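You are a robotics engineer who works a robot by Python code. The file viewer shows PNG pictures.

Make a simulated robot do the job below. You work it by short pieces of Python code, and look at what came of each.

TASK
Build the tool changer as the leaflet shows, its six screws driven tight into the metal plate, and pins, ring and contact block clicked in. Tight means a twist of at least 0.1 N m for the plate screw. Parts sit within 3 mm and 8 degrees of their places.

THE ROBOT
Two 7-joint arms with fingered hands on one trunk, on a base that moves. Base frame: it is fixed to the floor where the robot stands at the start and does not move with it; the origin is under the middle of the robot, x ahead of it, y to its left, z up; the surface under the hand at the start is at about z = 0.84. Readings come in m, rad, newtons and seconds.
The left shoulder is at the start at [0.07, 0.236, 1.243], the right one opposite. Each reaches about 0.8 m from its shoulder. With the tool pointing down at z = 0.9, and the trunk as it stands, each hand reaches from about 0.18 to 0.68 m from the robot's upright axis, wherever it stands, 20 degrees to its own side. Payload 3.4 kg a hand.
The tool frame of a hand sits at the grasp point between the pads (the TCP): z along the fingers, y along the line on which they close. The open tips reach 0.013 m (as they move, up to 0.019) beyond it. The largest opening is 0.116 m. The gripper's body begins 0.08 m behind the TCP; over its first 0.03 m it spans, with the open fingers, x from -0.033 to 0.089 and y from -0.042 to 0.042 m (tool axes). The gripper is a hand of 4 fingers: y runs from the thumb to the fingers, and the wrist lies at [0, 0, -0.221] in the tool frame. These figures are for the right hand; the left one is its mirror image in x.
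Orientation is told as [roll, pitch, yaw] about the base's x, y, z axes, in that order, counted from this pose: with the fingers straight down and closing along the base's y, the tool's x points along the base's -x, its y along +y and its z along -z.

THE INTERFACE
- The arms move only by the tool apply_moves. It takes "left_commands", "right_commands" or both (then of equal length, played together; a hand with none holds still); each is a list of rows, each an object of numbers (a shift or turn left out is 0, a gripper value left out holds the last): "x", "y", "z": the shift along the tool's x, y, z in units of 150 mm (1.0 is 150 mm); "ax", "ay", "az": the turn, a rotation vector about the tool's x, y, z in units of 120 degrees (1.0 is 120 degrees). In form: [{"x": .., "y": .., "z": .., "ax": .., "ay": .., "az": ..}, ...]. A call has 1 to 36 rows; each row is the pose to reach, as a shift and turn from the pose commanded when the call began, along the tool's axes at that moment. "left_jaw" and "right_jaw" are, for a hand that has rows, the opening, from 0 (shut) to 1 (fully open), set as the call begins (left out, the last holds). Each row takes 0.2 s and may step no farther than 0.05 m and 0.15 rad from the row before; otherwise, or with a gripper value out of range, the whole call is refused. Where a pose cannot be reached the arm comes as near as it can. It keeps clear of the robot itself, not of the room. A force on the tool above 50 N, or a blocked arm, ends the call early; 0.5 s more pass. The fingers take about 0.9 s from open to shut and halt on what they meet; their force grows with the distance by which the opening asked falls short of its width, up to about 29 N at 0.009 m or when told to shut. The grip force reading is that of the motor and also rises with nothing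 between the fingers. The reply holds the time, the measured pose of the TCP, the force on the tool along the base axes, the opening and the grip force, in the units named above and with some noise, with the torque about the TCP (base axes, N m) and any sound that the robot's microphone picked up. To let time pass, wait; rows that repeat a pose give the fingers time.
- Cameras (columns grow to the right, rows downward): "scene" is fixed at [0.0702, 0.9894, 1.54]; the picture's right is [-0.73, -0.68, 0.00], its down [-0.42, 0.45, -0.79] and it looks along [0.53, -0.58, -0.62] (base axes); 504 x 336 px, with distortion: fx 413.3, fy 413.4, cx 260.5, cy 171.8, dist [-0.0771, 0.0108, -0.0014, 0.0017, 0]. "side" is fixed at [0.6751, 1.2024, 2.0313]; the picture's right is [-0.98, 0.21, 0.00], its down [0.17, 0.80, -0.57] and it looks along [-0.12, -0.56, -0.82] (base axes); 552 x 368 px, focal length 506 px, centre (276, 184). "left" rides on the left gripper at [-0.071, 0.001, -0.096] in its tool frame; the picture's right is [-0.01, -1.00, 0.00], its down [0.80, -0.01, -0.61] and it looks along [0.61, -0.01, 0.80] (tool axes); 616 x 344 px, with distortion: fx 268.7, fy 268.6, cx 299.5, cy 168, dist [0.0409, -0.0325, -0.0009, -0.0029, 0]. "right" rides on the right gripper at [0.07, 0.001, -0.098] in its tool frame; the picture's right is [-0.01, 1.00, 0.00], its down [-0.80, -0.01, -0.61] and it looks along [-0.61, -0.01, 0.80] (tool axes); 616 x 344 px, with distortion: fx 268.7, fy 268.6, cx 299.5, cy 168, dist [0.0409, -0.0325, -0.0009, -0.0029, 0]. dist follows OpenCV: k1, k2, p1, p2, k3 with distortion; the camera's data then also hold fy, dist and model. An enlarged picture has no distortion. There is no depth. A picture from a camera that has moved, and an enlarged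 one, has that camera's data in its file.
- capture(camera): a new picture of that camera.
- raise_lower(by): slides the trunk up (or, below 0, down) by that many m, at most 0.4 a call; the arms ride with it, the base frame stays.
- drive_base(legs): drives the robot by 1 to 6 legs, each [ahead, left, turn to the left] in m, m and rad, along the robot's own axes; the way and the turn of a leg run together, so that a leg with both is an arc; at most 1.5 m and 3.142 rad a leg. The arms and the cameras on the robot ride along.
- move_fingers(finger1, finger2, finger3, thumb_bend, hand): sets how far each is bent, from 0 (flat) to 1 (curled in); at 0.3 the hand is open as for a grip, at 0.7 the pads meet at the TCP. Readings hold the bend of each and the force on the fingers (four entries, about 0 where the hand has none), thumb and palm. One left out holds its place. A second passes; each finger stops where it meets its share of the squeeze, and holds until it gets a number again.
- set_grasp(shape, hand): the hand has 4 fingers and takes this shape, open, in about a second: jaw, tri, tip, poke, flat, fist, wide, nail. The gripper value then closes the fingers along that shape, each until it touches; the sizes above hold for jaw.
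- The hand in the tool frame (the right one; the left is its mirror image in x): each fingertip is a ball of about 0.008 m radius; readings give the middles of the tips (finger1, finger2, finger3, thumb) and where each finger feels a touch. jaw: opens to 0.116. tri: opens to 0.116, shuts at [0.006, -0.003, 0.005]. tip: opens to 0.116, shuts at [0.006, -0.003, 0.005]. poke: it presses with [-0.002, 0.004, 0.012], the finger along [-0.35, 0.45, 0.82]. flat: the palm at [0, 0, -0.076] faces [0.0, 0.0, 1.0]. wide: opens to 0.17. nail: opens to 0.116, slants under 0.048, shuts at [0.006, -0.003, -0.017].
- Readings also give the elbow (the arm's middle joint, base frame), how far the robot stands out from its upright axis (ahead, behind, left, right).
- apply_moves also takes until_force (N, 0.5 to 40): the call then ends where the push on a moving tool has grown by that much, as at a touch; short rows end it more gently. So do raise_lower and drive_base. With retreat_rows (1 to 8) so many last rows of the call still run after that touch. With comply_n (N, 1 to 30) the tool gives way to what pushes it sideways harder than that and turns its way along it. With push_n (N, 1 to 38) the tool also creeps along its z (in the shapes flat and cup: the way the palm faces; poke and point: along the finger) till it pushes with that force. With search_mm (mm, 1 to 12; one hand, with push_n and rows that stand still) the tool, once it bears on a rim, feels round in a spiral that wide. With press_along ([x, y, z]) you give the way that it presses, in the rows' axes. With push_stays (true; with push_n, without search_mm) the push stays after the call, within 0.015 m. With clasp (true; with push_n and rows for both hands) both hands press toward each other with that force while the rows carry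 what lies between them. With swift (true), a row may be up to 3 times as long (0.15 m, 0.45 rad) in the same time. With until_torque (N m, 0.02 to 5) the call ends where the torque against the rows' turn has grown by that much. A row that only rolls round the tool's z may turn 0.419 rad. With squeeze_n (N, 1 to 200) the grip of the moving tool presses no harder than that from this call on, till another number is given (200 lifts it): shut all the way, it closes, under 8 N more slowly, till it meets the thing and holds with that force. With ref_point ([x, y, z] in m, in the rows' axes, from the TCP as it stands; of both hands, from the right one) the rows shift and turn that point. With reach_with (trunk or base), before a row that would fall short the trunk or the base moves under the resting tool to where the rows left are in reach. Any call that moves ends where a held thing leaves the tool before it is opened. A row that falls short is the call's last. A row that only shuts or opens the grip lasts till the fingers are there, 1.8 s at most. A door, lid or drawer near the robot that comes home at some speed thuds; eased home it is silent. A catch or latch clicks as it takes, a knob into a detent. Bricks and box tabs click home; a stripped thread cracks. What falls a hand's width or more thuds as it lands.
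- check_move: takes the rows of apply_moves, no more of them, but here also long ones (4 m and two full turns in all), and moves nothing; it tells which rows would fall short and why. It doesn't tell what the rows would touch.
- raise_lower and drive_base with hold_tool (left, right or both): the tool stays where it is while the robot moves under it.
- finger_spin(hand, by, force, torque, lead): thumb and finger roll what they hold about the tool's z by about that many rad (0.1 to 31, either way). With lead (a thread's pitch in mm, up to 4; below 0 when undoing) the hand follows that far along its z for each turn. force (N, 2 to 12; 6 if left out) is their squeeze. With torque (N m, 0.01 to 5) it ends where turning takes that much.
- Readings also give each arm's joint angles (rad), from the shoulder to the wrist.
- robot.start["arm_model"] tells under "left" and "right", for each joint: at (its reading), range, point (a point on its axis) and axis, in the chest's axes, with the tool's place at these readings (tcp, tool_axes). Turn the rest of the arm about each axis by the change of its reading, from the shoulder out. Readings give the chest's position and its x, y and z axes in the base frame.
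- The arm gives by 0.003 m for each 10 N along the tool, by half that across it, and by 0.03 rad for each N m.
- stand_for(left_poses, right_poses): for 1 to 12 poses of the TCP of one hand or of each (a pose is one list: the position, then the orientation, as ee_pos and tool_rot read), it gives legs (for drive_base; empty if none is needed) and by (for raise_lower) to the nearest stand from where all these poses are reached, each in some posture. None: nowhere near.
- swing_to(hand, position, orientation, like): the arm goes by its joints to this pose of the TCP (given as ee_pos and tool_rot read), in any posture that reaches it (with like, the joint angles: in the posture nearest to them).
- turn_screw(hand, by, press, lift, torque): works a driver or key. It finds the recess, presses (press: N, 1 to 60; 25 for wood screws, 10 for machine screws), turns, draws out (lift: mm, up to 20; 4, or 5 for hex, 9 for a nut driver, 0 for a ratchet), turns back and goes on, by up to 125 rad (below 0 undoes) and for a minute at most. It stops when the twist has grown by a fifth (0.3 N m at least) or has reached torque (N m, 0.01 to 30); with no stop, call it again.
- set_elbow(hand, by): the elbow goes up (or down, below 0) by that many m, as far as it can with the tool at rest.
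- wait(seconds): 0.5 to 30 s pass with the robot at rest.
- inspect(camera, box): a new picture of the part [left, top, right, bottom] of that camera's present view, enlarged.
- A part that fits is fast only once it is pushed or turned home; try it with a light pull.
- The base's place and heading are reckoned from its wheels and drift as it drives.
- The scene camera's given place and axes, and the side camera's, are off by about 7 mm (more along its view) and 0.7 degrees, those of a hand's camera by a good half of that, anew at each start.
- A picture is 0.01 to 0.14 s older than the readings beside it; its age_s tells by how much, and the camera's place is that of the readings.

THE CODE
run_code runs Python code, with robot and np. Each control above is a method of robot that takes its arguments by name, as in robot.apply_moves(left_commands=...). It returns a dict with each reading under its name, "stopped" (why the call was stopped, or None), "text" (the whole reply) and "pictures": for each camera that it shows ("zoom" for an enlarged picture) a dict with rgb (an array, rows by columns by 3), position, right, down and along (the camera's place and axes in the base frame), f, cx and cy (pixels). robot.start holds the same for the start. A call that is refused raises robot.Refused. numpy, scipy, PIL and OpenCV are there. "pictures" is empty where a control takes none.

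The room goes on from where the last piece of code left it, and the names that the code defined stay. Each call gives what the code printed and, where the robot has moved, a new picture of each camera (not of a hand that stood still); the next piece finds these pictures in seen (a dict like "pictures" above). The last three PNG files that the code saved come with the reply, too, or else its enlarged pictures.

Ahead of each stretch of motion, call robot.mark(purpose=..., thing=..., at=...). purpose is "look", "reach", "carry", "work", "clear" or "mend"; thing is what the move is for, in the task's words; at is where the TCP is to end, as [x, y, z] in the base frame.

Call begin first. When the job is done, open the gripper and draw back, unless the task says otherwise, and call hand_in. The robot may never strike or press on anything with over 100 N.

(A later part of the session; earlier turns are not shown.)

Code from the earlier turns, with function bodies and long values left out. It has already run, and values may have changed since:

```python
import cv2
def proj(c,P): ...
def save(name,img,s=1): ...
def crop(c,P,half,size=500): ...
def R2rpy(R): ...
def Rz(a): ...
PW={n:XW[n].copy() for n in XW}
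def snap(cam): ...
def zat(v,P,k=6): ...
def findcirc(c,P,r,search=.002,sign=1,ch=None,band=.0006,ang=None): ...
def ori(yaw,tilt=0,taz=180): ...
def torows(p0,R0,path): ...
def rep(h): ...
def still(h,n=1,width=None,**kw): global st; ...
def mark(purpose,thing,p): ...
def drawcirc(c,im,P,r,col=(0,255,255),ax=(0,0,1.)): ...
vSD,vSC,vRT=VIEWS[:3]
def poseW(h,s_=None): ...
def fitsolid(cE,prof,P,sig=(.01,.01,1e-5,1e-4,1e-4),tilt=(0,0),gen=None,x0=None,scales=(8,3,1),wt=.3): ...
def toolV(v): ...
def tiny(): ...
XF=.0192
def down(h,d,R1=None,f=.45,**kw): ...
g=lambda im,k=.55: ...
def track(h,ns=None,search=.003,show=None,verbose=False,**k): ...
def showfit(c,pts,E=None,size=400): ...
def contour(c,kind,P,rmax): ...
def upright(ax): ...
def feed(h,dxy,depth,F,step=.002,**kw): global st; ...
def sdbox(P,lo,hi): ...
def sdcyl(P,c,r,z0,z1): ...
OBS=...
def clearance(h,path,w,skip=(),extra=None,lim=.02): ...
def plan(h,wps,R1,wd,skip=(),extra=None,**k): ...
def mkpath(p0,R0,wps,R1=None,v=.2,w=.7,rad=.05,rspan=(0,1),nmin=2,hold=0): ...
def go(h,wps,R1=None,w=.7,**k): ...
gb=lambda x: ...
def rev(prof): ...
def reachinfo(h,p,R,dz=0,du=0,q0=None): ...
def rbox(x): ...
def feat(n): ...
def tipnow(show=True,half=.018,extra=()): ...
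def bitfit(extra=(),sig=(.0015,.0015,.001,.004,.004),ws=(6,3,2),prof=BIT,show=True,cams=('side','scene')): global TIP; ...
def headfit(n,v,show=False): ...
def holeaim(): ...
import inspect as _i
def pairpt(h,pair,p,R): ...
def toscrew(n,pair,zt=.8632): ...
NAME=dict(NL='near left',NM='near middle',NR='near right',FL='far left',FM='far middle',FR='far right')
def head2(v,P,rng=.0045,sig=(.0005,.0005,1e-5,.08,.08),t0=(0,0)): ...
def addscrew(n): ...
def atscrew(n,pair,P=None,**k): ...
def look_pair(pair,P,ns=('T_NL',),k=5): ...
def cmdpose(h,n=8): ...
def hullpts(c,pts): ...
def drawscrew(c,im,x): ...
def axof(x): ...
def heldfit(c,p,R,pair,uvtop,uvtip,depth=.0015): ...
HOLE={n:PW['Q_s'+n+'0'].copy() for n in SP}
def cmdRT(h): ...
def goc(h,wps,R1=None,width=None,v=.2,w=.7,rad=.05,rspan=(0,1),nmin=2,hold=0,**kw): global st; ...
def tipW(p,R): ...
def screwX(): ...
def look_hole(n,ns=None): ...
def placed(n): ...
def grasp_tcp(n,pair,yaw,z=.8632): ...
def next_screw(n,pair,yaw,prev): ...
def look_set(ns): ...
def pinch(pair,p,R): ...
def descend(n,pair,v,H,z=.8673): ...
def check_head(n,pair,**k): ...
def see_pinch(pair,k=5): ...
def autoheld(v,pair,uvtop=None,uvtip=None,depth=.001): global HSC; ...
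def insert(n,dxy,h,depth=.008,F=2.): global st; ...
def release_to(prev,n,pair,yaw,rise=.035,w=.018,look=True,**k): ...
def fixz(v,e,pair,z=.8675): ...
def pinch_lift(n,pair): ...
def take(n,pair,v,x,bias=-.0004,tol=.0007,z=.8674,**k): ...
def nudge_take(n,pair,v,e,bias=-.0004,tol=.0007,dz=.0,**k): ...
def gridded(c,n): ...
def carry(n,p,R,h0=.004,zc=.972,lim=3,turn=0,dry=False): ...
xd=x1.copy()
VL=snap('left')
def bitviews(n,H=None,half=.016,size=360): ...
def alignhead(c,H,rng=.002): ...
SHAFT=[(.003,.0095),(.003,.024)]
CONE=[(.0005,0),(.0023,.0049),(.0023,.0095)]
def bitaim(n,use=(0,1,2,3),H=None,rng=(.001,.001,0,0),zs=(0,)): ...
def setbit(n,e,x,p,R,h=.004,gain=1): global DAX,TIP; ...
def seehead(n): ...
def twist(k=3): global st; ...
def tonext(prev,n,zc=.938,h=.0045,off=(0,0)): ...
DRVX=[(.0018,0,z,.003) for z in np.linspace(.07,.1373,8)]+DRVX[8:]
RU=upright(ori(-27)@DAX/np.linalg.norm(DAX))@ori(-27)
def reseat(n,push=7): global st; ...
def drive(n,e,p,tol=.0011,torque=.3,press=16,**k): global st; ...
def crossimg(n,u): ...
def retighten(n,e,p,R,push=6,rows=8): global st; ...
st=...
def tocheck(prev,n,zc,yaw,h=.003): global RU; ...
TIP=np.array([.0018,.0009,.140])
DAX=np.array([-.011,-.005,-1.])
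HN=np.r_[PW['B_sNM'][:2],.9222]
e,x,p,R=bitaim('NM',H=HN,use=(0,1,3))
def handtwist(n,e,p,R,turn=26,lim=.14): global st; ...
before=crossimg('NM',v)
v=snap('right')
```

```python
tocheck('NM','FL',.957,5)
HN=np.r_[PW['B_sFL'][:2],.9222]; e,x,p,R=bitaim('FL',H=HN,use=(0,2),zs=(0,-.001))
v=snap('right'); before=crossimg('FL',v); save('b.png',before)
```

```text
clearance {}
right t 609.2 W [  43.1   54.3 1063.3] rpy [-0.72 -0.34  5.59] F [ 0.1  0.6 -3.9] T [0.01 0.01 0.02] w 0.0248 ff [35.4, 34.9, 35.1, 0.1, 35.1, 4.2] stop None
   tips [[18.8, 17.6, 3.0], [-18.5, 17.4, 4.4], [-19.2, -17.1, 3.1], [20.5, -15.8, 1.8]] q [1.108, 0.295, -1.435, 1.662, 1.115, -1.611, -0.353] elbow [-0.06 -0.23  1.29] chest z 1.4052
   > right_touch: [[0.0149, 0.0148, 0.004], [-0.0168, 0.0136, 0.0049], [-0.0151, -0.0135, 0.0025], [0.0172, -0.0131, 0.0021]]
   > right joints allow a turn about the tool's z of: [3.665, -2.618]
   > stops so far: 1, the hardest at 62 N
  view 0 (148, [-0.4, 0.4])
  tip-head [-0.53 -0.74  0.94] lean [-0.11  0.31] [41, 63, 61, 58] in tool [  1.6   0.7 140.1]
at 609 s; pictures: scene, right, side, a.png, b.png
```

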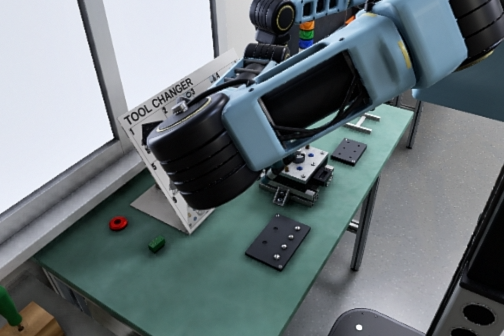

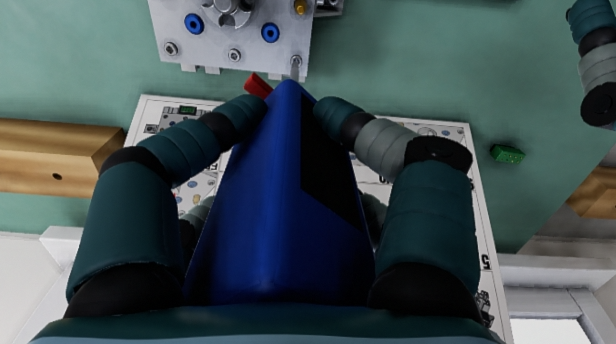

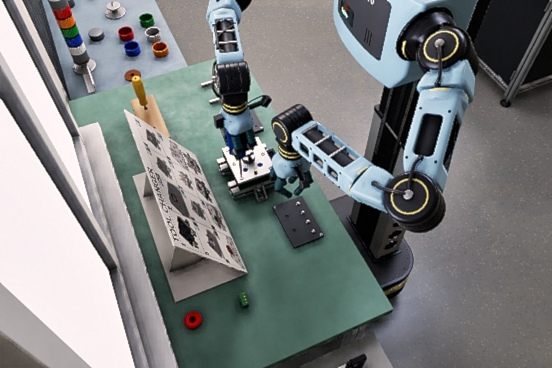

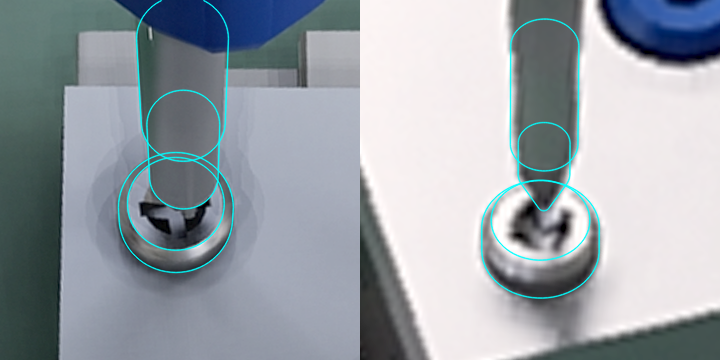

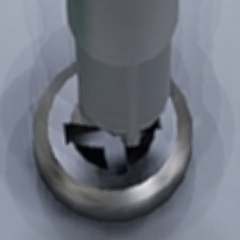

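```python
print(round(np.degrees(st['right_tool_rot'][2]),1))
handtwist('FL',e,p,R,turn=32); v=snap('right'); save('a.png',np.hstack([before,crossimg('FL',v)]))
```

```text
17.9
  F [-0.4, 0.9, -0.8] T [-0.04, -0.01, 0.15] z 1.0586 yaw 15.6 : 1, the hardest at 62 N
stopped in row 8 (right hand): the torque grew by the amount asked; the commanded pose is now the measured one
  F [0.6, -0.6, -1.2] T [-0.05, -0.01, 0.18] z 1.0586 yaw 15.6 : 1, the hardest at 62 N
right t 613.6 W [  43.3   54.5 1067.6] rpy [-0.47 -0.39  2.81] F [-0.1 -1.2 -3.1] T [0.01 0.02 0.02] w 0.0248 ff [35.3, 35.1, 35.1, 0.0, 35.1, 4.3] stop None
   tips [[18.8, 17.6, 3.0], [-18.5, 17.4, 4.4], [-19.2, -17.1, 3.1], [20.5, -15.8, 1.8]] q [1.105, 0.297, -1.419, 1.672, 1.115, -1.625, -0.305] elbow [-0.06 -0.23  1.29] chest z 1.4052
   > right_touch: [[0.0148, 0.0149, 0.0045], [-0.0162, 0.0139, 0.004], [-0.0142, -0.0139, 0.0033], [0.0172, -0.0124, 0.0021]]
   > right joints allow a turn about the tool's z of: [3.665, -2.793]
   > stops so far: 1, the hardest at 62 N
at 614 s; pictures: scene, right, side, a.png
```

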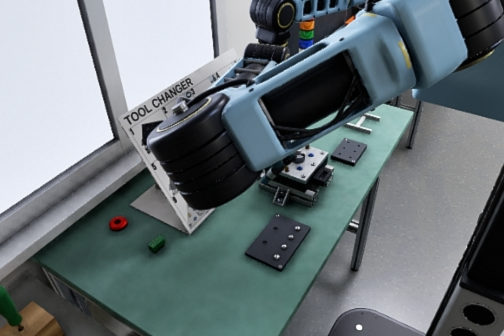

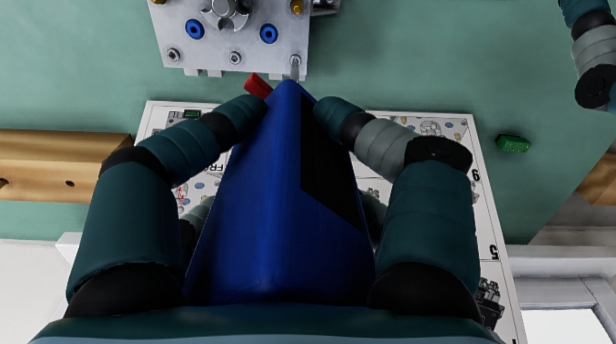

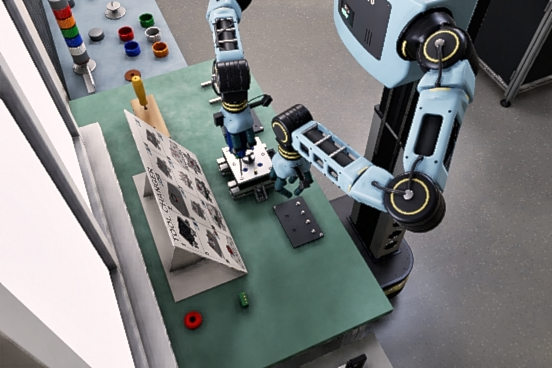

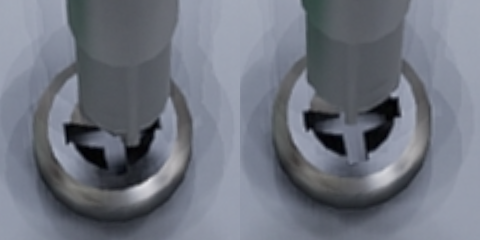

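```python
for n in HOLE: OBS['p'+n]=lambda P,n=n:sdcyl(P,HOLE[n],.0055,.917,.9225)
TIP=np.array([.0016,.0009,.140]); R1=upright(ori(-48)@DAX/np.linalg.norm(DAX))@ori(-48)
p,R=poseW('right'); tg=np.r_[.2098,-.2272,.9152]-R1@TIP
wps=[p+[.003,-.015,.018],[.085,-.14,1.088],tg+[-.004,.003,.02],tg]
plan('right',wps,R1,.02,extra=np.array(DRVX),rad=.05,rspan=(.1,.85))
```

```text
clearance {'fixture': (9.7, 0.0, 137), 'block': (4.9, 1.0, 137), 'plate': (9.7, 0.0, 137), 'pFL': (4.8, 0.0, 137)}
   12 rows every row is in reach
at 614 s; pictures: scene, side
```

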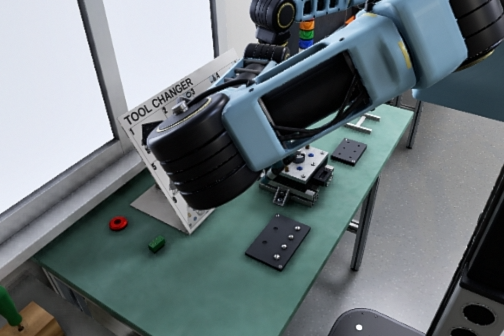

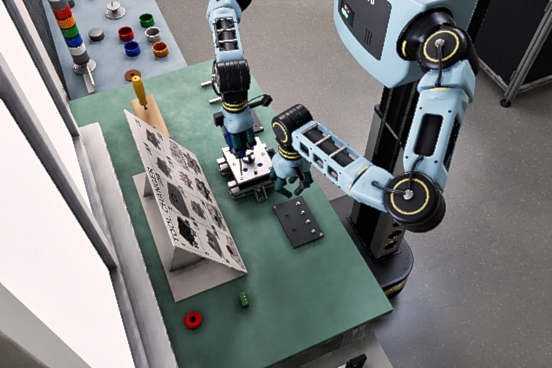

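```python
mark('carry','blue electric driver back into its block',tg); goc('right',wps,R1,rad=.05,rspan=(.1,.85),v=.18)
v=snap('right'); p,R=toolV(v); t=p+R@TIP; ax=R@DAX; ims=[]
for u in (v,vSD):
    c=crop(zat(u,t,6),t,.016,360); im=g(c['rgb'],.7); drawcirc(c,im,np.r_[.2098,-.2272,.9092],.0049)
    for pr in(SHAFT,CONE): cv2.polylines(im,[np.round(hullpts(c,rev(pr)(np.r_[t,-ax[1],ax[0]]))*16).astype(np.int32)],True,(255,0,255),1,cv2.LINE_AA,4)
    ims.append(im)
save('a.png',np.hstack(ims)); print(t)
```

```text
right t 616.7 W [ 207.6 -228.4 1055.2] rpy [ -0.45  -0.55 -48.19] F [ 0.2 -1.1 -3.9] T [ 0.02  0.01 -0.01] w 0.0247 ff [35.4, 34.6, 34.9, 0.0, 33.7, 3.7] stop None
   tips [[18.8, 17.6, 3.0], [-18.5, 17.4, 4.4], [-19.2, -17.1, 3.1], [20.5, -15.8, 1.8]] q [1.131, 0.599, -1.192, 1.044, 1.187, -1.492, -0.354] elbow [-0.09 -0.31  1.31] chest z 1.4065
   > right_touch: [[0.0152, 0.0153, 0.0046], [-0.0161, 0.0137, 0.0025], [-0.0149, -0.0139, 0.0028], [0.0164, -0.0123, 0.0016]]
   > right joints allow a turn about the tool's z of: [3.491, -2.618]
   > stops so far: 1, the hardest at 62 N
   aim [ 209.7 -227.4 1055.2]
[ 0.2073 -0.2283  0.9152]
at 617 s; pictures: scene, right, side, a.png
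```

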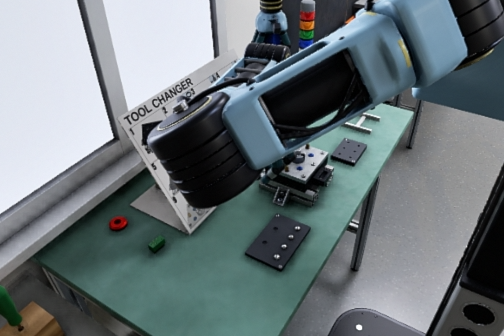

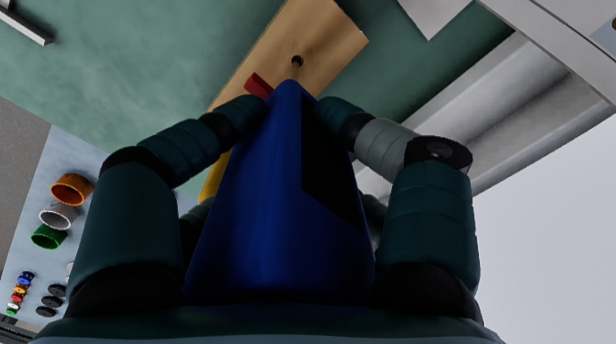

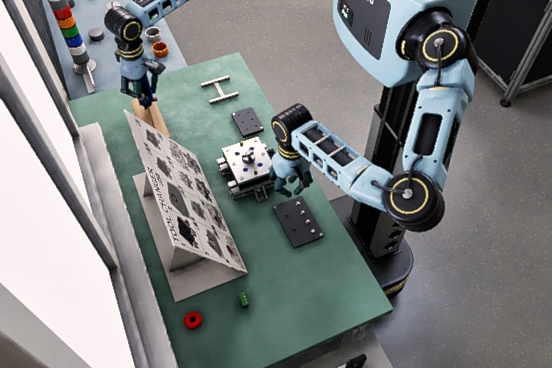

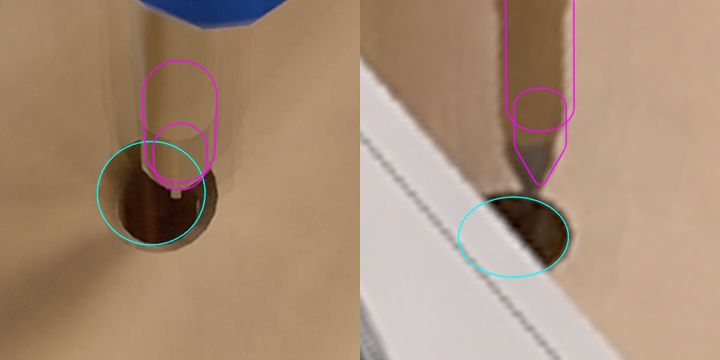

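```python
mark('carry','blue electric driver back into its block',p+[.0018,0,-.07])
feed('right',[.0018,0],.073,4,step=.0045)
```

```text
right t 621.0 W [ 209.5 -228.8  984.9] rpy [ -0.52  -0.46 -48.14] F [ 0.4  1.5 -3.2] T [0.07 0.02 0.  ] w 0.0247 ff [36.1, 34.7, 34.5, 0.0, 34.4, 3.6] stop stopped in row 18 (right hand): the force on the tool changed by as much as was asked; the commanded pose now lies on the row's line, as far along as the tool got
   tips [[18.8, 17.6, 3.0], [-18.5, 17.4, 4.4], [-19.2, -17.1, 3.1], [20.5, -15.8, 1.8]] q [1.052, 0.487, -1.201, 0.826, 1.147, -1.344, -0.443] elbow [-0.08 -0.28  1.29] chest z 1.4064
   > right_touch: [[0.0148, 0.0152, 0.0043], [-0.0158, 0.0144, 0.0023], [-0.0148, -0.0138, 0.0025], [0.0172, -0.0122, 0.0019]]
   > right joints allow a turn about the tool's z of: [3.491, -2.443]
   > stops so far: 1, the hardest at 62 N
   > stopped in row 18 (right hand): the force on the tool changed by as much as was asked; the commanded pose now lies on the row's line, as far along as the tool got
at 621 s; pictures: scene, right, side
```

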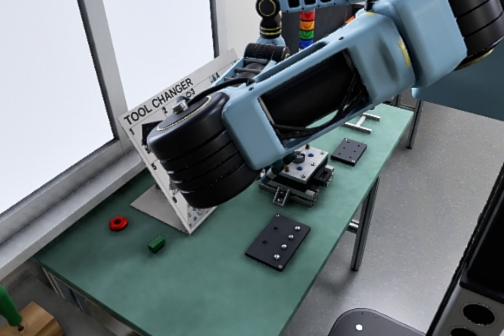

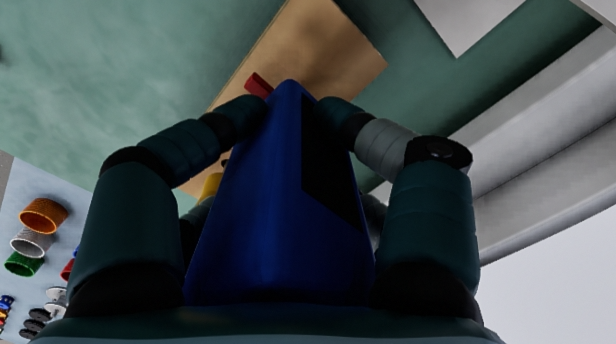

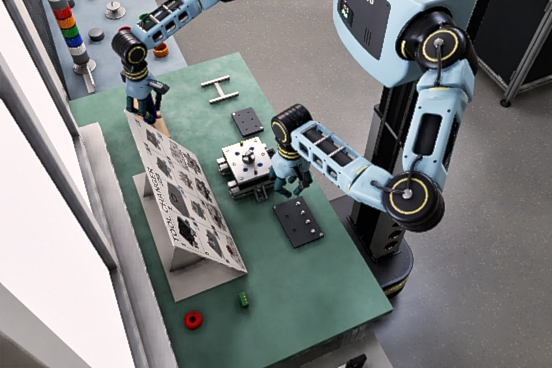

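```python
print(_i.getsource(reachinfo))
for nm,pos,Rr in [('ring',[.290,.348,.853],ori(y,t,a)) for y,t,a in ((90,0,180),(90,20,165),(90,30,165),(0,20,165),(0,30,165),(180,25,165))]+[('cb',[.159,.353,.862],ori(y)) for y in (0,85,175)]:
    print(nm,np.round(np.degrees(R2rpy(Rr))))
    for dz in(0,-.12,-.16,-.22,-.3): print('   ',dz,reachinfo('left',np.array(pos),Rr,dz,0))
```

```text
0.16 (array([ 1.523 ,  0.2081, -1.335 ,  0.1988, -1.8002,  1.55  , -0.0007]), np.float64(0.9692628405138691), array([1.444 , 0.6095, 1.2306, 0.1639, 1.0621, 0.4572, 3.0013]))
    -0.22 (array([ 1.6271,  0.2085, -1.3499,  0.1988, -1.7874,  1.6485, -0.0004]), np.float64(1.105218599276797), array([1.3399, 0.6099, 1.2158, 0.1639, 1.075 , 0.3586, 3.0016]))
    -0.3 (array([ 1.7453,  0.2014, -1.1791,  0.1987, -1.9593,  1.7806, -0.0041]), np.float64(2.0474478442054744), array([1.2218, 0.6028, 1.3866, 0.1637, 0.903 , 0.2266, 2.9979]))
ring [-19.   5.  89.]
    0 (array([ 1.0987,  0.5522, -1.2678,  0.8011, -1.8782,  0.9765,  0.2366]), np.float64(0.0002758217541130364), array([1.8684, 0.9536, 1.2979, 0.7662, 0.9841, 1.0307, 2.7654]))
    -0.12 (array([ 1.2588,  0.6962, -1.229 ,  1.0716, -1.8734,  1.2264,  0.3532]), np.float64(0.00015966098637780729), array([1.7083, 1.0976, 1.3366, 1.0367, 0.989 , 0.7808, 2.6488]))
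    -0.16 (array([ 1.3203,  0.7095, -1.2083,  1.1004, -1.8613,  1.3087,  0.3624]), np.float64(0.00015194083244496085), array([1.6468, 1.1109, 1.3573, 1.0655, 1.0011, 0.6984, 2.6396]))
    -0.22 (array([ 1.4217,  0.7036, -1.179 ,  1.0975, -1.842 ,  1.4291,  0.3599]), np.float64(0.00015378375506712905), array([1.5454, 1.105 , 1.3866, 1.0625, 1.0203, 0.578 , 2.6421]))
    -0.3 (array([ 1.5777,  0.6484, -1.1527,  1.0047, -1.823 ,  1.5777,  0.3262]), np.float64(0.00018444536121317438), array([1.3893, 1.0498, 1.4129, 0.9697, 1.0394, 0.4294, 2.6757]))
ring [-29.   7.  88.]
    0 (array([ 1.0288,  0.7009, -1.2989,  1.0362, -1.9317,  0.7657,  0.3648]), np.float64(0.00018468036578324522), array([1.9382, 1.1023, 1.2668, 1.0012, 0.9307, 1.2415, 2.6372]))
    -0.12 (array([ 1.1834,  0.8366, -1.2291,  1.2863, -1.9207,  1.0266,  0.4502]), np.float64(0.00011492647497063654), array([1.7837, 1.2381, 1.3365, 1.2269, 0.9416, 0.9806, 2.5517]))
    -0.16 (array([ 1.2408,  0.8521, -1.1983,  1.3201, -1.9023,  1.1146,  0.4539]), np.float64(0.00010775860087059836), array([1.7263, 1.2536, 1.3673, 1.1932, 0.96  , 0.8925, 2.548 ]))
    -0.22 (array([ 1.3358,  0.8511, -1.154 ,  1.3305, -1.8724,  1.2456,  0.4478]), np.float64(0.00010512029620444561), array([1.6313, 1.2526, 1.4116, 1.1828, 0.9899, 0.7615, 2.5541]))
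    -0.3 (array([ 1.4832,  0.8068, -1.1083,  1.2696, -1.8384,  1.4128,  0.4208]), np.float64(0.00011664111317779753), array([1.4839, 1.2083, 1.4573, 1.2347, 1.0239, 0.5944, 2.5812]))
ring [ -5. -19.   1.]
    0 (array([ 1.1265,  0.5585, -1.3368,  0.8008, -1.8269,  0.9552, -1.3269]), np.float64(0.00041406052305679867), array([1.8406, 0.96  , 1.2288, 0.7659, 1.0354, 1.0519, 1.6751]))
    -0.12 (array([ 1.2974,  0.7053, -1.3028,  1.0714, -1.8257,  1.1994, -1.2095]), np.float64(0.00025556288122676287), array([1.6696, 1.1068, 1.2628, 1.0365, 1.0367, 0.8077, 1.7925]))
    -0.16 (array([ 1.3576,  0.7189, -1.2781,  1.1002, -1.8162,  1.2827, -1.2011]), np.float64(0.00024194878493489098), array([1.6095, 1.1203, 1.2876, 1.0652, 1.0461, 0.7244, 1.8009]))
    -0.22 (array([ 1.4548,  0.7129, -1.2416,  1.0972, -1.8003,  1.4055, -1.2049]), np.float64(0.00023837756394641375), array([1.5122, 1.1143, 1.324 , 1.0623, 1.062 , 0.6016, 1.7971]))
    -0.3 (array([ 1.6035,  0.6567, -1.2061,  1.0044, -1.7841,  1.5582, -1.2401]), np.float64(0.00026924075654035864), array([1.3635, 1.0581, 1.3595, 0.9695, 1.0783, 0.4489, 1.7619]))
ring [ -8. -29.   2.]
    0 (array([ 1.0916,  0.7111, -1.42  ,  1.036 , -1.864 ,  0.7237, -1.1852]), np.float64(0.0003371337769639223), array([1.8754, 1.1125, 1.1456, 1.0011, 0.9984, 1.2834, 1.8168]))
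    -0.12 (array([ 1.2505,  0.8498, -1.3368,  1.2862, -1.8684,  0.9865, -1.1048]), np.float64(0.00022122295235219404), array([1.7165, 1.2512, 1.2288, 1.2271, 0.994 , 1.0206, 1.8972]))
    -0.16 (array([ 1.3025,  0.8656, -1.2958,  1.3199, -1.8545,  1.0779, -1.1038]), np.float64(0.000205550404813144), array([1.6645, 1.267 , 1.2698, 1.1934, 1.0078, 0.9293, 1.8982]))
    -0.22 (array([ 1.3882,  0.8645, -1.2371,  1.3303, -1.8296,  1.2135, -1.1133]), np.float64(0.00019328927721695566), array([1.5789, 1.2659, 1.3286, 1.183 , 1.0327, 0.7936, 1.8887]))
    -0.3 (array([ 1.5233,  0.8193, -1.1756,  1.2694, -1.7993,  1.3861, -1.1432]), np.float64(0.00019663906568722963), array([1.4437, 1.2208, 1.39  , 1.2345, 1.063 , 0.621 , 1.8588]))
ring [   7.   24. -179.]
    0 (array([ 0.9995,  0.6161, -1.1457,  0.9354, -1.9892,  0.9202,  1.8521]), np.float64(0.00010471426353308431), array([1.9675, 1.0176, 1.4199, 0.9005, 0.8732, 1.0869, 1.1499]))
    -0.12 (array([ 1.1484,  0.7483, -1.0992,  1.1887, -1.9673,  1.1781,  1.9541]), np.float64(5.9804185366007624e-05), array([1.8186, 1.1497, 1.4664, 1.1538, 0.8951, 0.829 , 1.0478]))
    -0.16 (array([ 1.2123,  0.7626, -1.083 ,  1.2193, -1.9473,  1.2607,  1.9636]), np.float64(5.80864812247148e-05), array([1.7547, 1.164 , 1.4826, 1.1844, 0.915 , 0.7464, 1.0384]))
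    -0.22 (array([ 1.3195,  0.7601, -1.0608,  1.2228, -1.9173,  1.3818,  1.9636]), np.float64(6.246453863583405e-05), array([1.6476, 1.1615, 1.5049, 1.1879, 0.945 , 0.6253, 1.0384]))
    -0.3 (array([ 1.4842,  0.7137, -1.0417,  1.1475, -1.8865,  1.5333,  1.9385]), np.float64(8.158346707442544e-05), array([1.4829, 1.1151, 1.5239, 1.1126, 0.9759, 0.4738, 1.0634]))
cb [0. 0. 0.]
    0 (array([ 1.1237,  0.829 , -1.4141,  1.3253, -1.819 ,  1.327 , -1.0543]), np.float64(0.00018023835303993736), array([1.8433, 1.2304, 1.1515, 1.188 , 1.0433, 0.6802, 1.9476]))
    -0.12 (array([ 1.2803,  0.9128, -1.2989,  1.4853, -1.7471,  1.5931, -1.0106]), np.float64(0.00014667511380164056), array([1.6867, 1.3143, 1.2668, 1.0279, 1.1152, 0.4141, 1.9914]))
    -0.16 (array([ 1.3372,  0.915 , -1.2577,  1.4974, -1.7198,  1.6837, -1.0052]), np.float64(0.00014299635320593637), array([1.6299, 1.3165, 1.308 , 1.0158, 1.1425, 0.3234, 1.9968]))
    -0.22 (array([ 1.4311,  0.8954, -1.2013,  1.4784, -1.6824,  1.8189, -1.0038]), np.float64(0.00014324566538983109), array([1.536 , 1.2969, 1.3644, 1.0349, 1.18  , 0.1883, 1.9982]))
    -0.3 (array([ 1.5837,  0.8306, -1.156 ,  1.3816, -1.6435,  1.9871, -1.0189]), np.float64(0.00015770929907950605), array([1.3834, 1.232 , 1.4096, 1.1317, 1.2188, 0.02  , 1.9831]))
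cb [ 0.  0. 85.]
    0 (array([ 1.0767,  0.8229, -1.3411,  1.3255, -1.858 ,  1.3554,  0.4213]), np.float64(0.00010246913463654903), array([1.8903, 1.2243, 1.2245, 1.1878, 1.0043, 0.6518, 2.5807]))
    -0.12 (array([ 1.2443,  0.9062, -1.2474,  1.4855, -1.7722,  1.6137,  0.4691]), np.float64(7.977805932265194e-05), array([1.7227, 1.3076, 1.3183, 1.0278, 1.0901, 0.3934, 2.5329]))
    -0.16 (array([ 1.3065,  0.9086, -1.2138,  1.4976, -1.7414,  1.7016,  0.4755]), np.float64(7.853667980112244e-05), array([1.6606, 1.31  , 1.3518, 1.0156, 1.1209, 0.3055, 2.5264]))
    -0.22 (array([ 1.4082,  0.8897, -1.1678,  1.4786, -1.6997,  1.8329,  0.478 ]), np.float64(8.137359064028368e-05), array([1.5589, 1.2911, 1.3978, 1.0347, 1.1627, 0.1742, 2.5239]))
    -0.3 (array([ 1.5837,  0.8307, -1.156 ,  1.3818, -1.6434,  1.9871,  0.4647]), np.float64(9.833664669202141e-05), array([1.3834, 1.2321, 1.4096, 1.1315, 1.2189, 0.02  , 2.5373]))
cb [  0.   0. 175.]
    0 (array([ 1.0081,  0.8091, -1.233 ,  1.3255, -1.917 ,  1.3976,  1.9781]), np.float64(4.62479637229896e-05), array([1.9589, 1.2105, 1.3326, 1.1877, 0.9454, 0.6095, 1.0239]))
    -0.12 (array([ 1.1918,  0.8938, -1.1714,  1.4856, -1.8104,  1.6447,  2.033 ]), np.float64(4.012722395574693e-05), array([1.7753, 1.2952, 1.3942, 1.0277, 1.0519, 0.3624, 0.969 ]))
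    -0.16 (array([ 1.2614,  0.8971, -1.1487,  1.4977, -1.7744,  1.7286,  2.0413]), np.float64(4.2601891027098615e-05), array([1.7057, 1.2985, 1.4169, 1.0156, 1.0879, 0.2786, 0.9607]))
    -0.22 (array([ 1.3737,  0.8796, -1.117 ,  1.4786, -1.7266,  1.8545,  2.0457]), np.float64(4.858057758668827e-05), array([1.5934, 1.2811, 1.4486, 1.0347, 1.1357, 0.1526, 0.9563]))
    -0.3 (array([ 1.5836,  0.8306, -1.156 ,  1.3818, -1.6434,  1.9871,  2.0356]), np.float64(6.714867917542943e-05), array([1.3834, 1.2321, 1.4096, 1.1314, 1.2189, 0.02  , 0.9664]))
at 621 s; pictures: none, as the robot has not moved
```

```python
PW['blue']=np.array([.2095,-.2285,1.0643]); p,R=poseW('right'); R1=ori(65); tg=np.array([-.075,-.175,1.045])
wps=[p+[0,0,.125],[.06,-.2,1.10],tg]
plan('right',wps,R1,.056,rad=.028,rspan=(.3,1))
OBS['blue']=lambda P:sdbox(P,PW['blue']-[.021,.021,.135],PW['blue']+[.021,.021,0])
path=mkpath(p,R,wps,R1,rad=.028,rspan=(.3,1)); k0=[i for i,(a,_) in enumerate(path) if a[2]>1.08][0]; clearance('right',path[k0:],.056)
tiny()
```

```text
clearance {'yellow': (17.1, 0.0, -36)}
   20 rows every row is in reach
  clearance {}
at 621 s; pictures: scene, side, t.png
```

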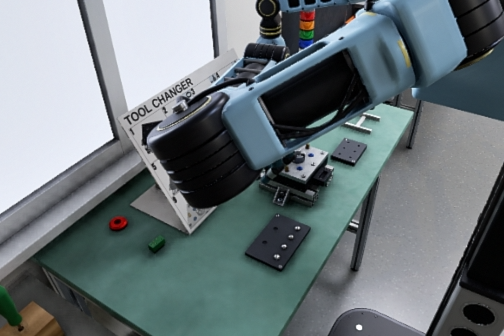

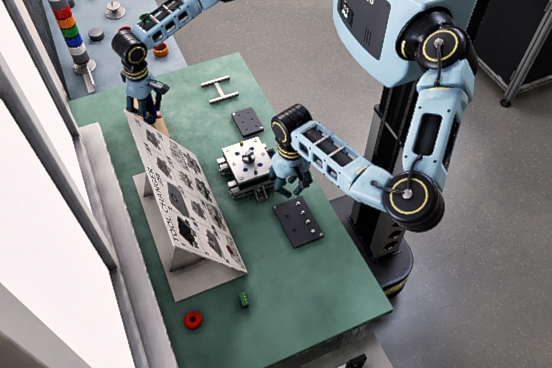

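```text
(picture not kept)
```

```python
mark('clear','blue electric driver',tg); still('right',1,width=.056)
pc,Rc=poseW('right'); wps[0]=pc+[0,0,.125]; go('right',wps,R1,rad=.028,rspan=(.3,1),v=.2)
c=zat(vSD,xd[:3]-[0,0,.06],6); E=contour(c,'blue',xd[:3]-[0,0,.05],.08); x0=xd.copy(); x0[6]=0
x1,q=fitsolid([(c,E)],None,None,x0=x0,sig=(.004,.004,.001,1e-5,1e-5,1e-5,.3,1e-5,.03,.03),gen=rbox,scales=(15,5,1.5)); print(np.round(x1,4),q,np.degrees(x1[6]))
save('a.png',np.hstack([showfit(c,rbox(x1),E,400)]))
```

```text
right t 623.0 W [ 210.8 -229.5  985.5] rpy [ -0.5   -0.69 -48.17] F [ 0.1 -0.4  2.2] T [ 0.04  0.04 -0.02] w 0.0558 ff [0.0, 0.0, 0.0, 0.0, 0.0, 2.0] stop None
   tips [[18.4, 36.2, 4.8], [-19.7, 35.6, 4.5], [-19.1, -36.3, 4.7], [18.9, -36.0, 5.7]] q [1.056, 0.476, -1.201, 0.808, 1.145, -1.34, -0.449] elbow [-0.08 -0.28  1.29] chest z 1.4058
   > left_mean force: [0.1, 0.18, 0.05]
   > right_mean force: [0.03, -0.01, 0.6]
   > right joints allow a turn about the tool's z of: [3.491, -2.443]
   > stops so far: 1, the hardest at 62 N
right t 627.7 W [ -73.4 -173.6 1045.6] rpy [ 0.    0.13 64.92] F [ 0.4  0.4 -0.2] T [ 0.01 -0.    0.02] w 0.0558 ff [0.0, 0.1, 0.0, 0.0, 0.0, 0.0] stop None
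   tips [[18.4, 36.2, 4.8], [-19.7, 35.6, 4.5], [-19.1, -36.3, 4.7], [18.9, -36.0, 5.7]] q [0.817, 1.271, -1.347, 2.388, 1.052, -1.391, -1.58] elbow [-0.23 -0.43  1.34] chest z 1.4055
   > right joints allow a turn about the tool's z of: [5.236, -1.396]
   > stops so far: 1, the hardest at 62 N
[ 0.2118 -0.224   1.0643  0.02    0.0205  0.1083 -0.0387  0.0051 -0.0173  0.0049] [0.93] -2.2187729630197333
at 628 s; pictures: scene, right, side, a.png
```

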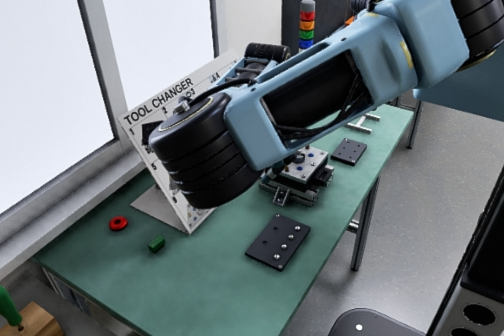

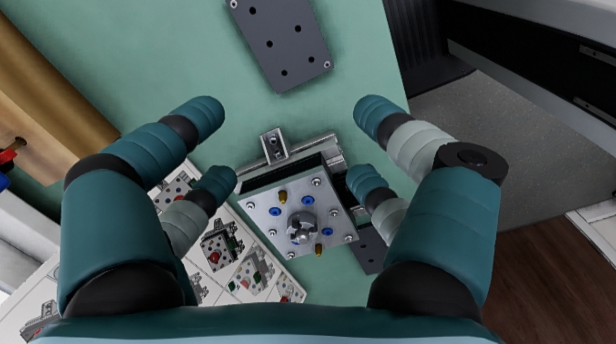

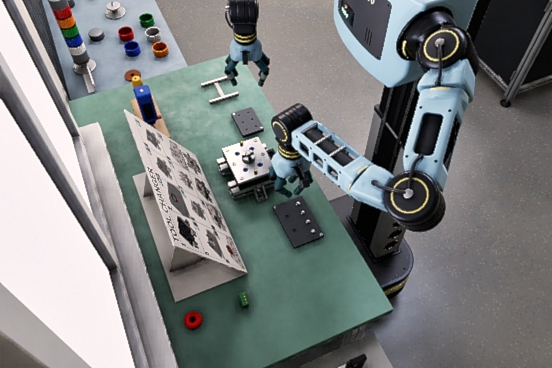

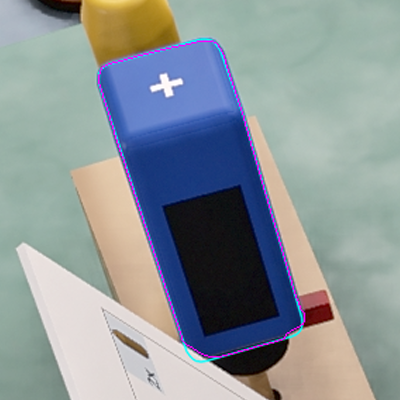

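```python
VR=snap('right'); VL=snap('left')
for n in('bFR','bNR','bFL','bNL'):
    P=np.r_[PW['B_'+n][:2],.9203]; c=zat(VR,P,6); f=findcirc(c,P,.0024,.003,1,ch=2); print(n,np.round((f['P']-P)*1000,2),round(f['r']*1000,2),f['inl'])
ims=[g(crop(zat(u,[0,0,.93],6),np.array([0,0,.932]),.028,450)['rgb'],.8) for u in (VR,VL,vSD)]
save('a.png',np.hstack(ims))
ims=[]
for u in (VL,vSC,vSD):
    c=zat(u,PW['ball3'],6)
    if c is not None: ims.append(g(crop(c,PW['ball3'],.028,450)['rgb'],.7))
save('b.png',np.hstack(ims))
```

```text
bFR [ 1.11 -0.16  0.  ] 2.49 0.9166666666666666
bNR [1.34 0.19 0.  ] 2.5 1.0
bFL [2.64 0.48 0.  ] 2.05 0.6111111111111112
bNL [1.41 0.44 0.  ] 2.47 1.0
at 628 s; pictures: a.png, b.png
```

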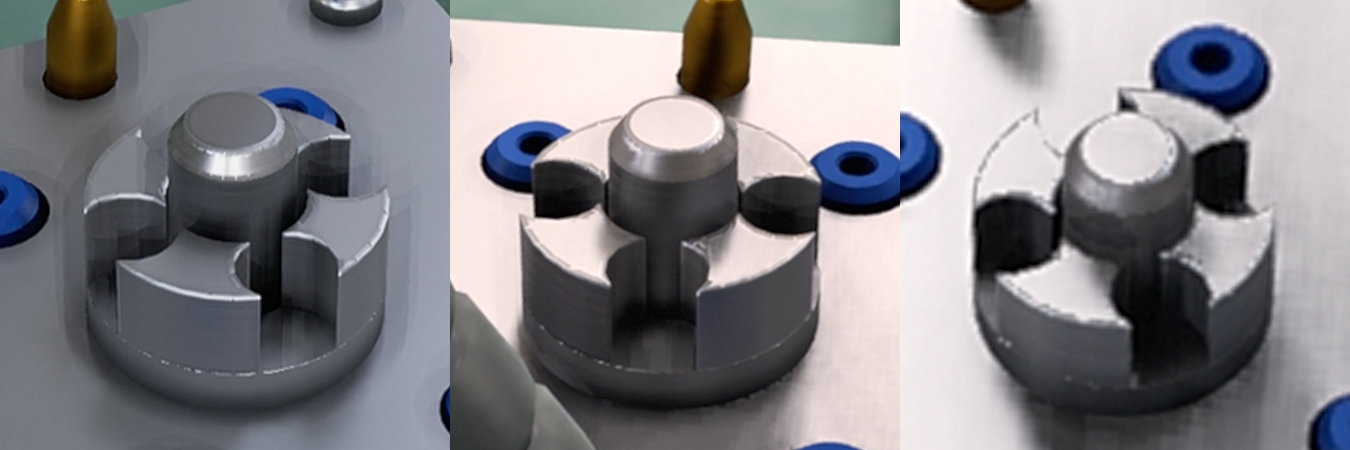

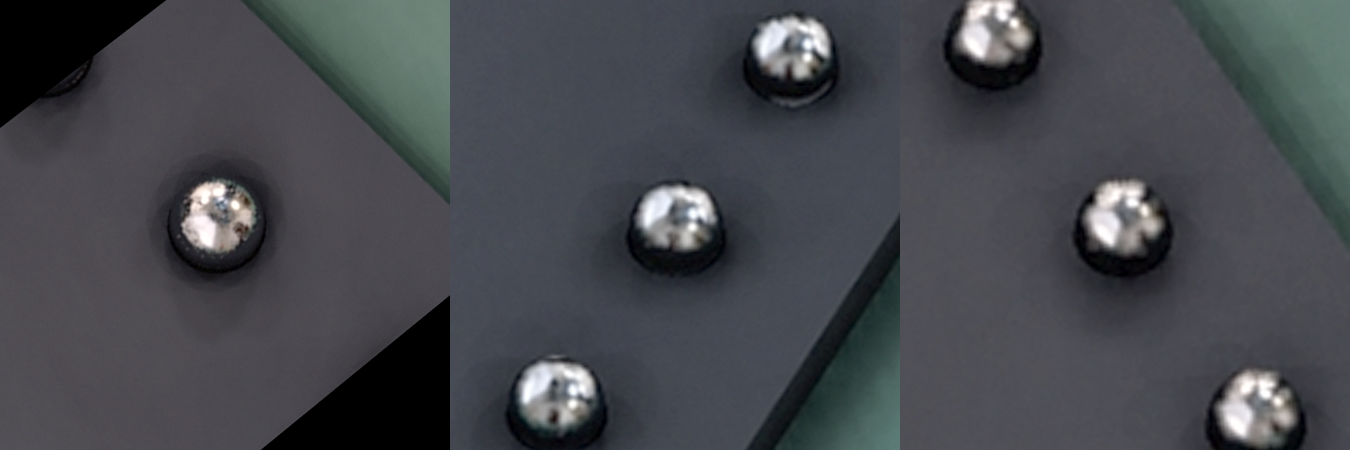

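```python
for n in('bFR','bNR','bFL','bNL'): PW['K_'+n]=np.r_[PW['B_'+n][:2],.9203]
_feat3=feat
def feat(n): return (.0025,1) if n[:2]=='K_' else _feat3(n)
KN=['K_bFR','K_bNR','K_bFL','K_bNL']
R1=ori(88); tg=np.r_[PW['ball4'][:2],.872]-R1@np.array([XF,0,0])
print(tg, R1[:,0])
mark('reach','steel ball 1',tg); st=robot.set_grasp(shape='nail',hand='left')
p,R=poseW('left'); goc('left',[np.r_[tg[:2]+(p-tg)[:2]*.15,.93],tg],R1,width=.024,v=.16)
v=snap('left'); p,R=toolV(v); T=np.array(st['left_fingertips']); P=p+R@T[[1,2]].mean(0)
ims=[g(crop(zat(u,P,k),P,.04,450)['rgb'],.6) for u,k in ((v,2.5),(vSC,6),(vSD,6))]
save('a.png',np.hstack(ims))
```

```text
[-0.0815  0.2673  0.872 ] [-0.0349 -0.9994  0.    ]
left t 630.9 W [-81.7 265.2 871.3] rpy [ 0.05  0.33 87.83] F [-0.2 -0.7 -0.9] T [-0.01  0.02 -0.02] w 0.023 ff [0.0, 0.0, 0.0, 0.0, 0.1, 0.1] stop None
   tips [[-18.7, 19.8, -16.7], [18.9, 20.0, -16.5], [19.4, -19.5, -17.1], [-19.0, -20.3, -16.8]] q [0.689, 0.942, -1.665, 1.904, -2.417, 1.044, 1.201] elbow [-0.18  0.5   1.26] chest z 1.4065
   > left joints allow a turn about the tool's z of: [4.712, -2.443]
   > stops so far: 1, the hardest at 62 N
   aim [-81.5 267.3 872. ]
at 631 s; pictures: scene, left, side, a.png
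```

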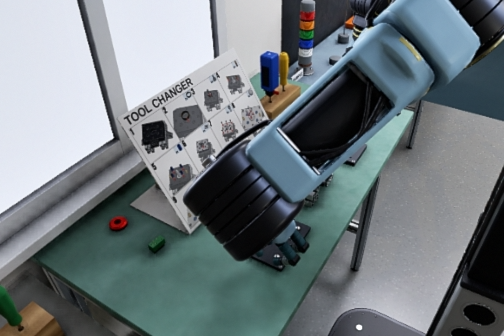

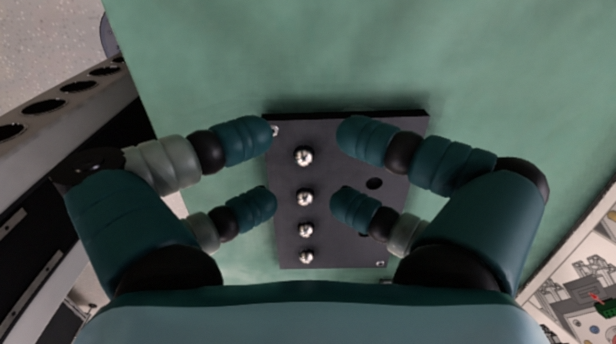

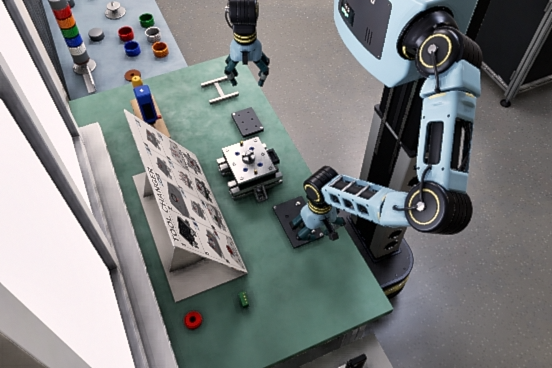

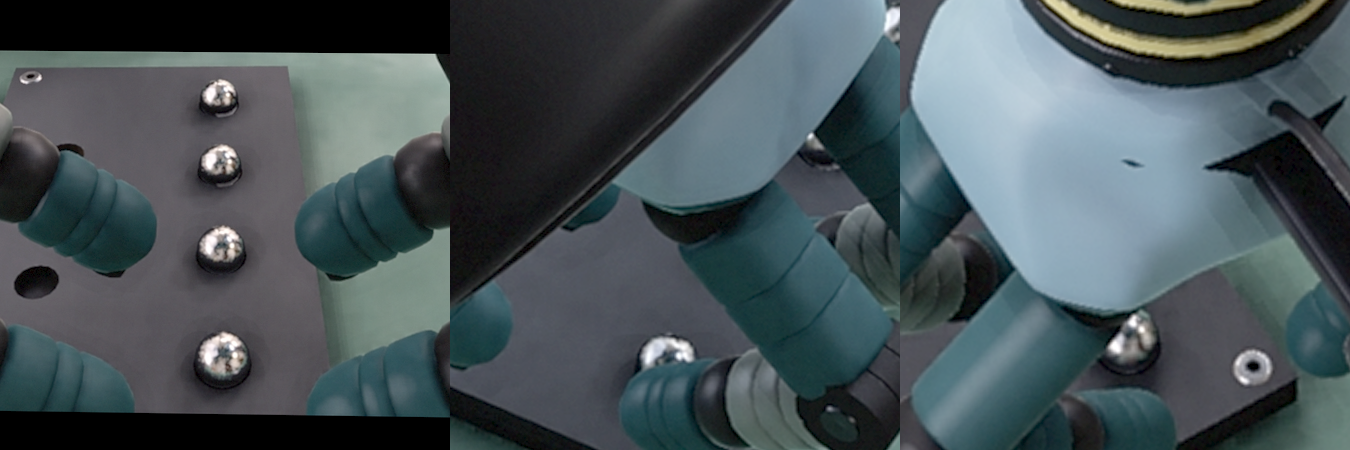

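```python
UN=['H1','H2','U_NL','U_FR']
def lpinch(p,R):
    T=np.array(st['left_fingertips']); m=T[[1,2]].mean(0); return p+R@np.array([XF,.0003,m[2]])
def seeball(b,k=5):
    v,p,R=track('left',UN,show='o.png'); pp=lpinch(p,R); B=PW[b]; c=zat(v,B+[0,0,.002],k); im=g(c['rgb'],.6)
    q=proj(c,B); r=c['f']*.006/np.linalg.norm(B-c['position']); cv2.circle(im,tuple(np.round(q*16).astype(int).tolist()),int(r*16),(0,255,255),1,cv2.LINE_AA,4)
    cv2.drawMarker(im,tuple(np.round(proj(c,pp)).astype(int).tolist()),(255,0,255),cv2.MARKER_CROSS,15,1); save('a.png',im)
    e=B-pp; print('  ball-pinch W',np.round(e*1000,1),'tool',np.round(R.T@e*1000,1)); return v,p,R,e
v,p,R,e=seeball('ball4')
d=np.r_[e[:2],.8440-p[2]]; mark('reach','steel ball 1',p+d); down('left',d,None,v=.05,nmin=4,f=.4)
v,p,R,e=seeball('ball4')
```

```text
seen left 1 [-81.84 265.02 871.43] [ 0.04  0.33 87.82] d [-0.1 -0.2  0.1 -0.1 -0.  -0.1]
  ball-pinch W [  0.6   2.2 -37.1] tool [-2.4 -0.6 37.1]
left t 632.4 W [-82.1 269.1 844.3] rpy [ 0.17  0.44 87.77] F [-0.6 -0.1 -0.3] T [ 0.01 -0.02  0.01] w 0.0231 ff [0.0, 0.0, 0.1, 0.0, 0.1, 0.0] stop None
   tips [[-18.7, 19.8, -16.7], [18.9, 20.0, -16.5], [19.4, -19.5, -17.1], [-19.0, -20.3, -16.8]] q [0.653, 0.895, -1.672, 1.796, -2.431, 0.981, 1.182] elbow [-0.18  0.49  1.25] chest z 1.4065
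   > left joints allow a turn about the tool's z of: [4.712, -2.443]
   > stops so far: 1, the hardest at 62 N
  seen left 1 [-81.62 269.24 844.4 ] [ 0.17  0.44 87.79] d [ 0.5  0.2  0.1 -0.  -0.   0.4]
  ball-pinch W [  0.4  -2.1 -10.1] tool [ 2.  -0.5 10.2]
at 632 s; pictures: scene, left, side, o.png, a.png
```

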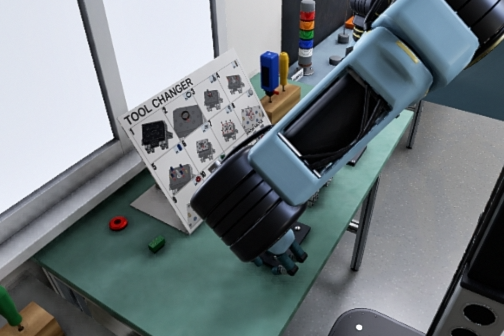

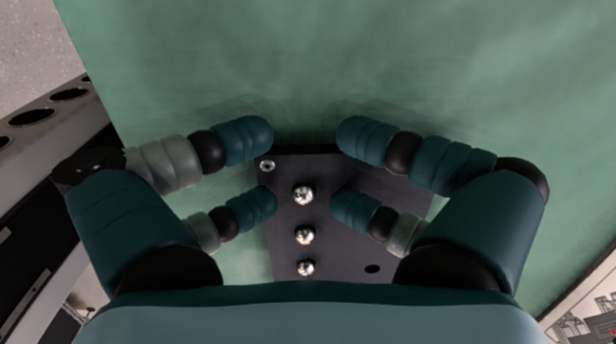

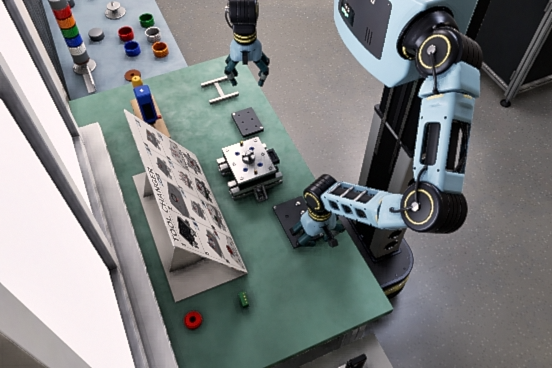

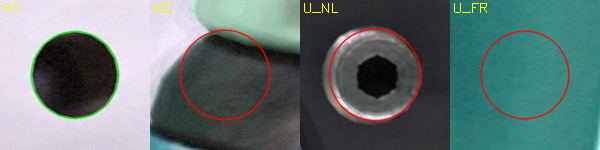

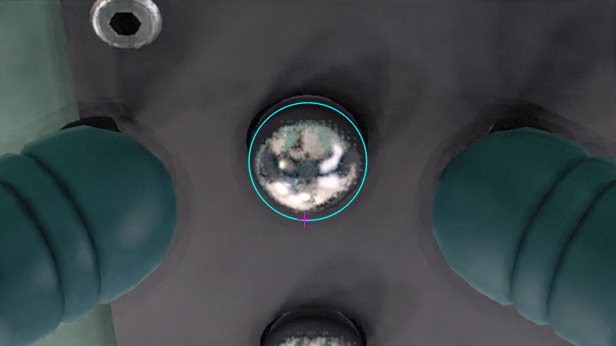

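```python
mark('reach','steel ball 1',p+[.0003,-.0016,-.004])
pp_,R_=poseW('left'); d=np.array([.0003,-.0016,0])
st=robot.apply_moves(left_commands=torows(pp_,R_,[(pp_+d-[0,0,z],R_) for z in(.0005,.0012,.0022,.0032,.0042,.0052)]),until_force=1.5); rep('left')
v,p,R,e=seeball('ball4')
```

```text
left t 634.4 W [-82.9 267.7 840.3] rpy [ 0.13  0.37 87.8 ] F [-0.3  0.1  1. ] T [-0.    0.    0.03] w 0.0231 ff [0.0, 0.1, 0.6, 0.1, 0.0, 0.0] stop stopped in row 6 (left hand): the force on the tool changed by as much as was asked; the commanded pose now lies on the row's line, as far along as the tool got
   tips [[-18.7, 19.8, -16.7], [18.9, 20.0, -16.5], [19.4, -19.5, -17.1], [-19.0, -20.3, -16.8]] q [0.648, 0.888, -1.672, 1.785, -2.436, 0.976, 1.183] elbow [-0.18  0.49  1.25] chest z 1.4065
   > left_touch: [-, -, [0.0154, -0.0184, -0.0079], -]
   > left joints allow a turn about the tool's z of: [4.712, -2.443]
   > stops so far: 1, the hardest at 62 N
   > stopped in row 6 (left hand): the force on the tool changed by as much as was asked; the commanded pose now lies on the row's line, as far along as the tool got
  seen left 1 [-81.86 267.54 840.86] [ 0.12  0.39 87.82] d [ 1.   0.   0.6 -0.4 -0.2  0.5]
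  ball-pinch W [ 0.6 -0.3 -6.6] tool [ 0.3 -0.7  6.6]
at 634 s; pictures: scene, left, side, o.png, a.png
```

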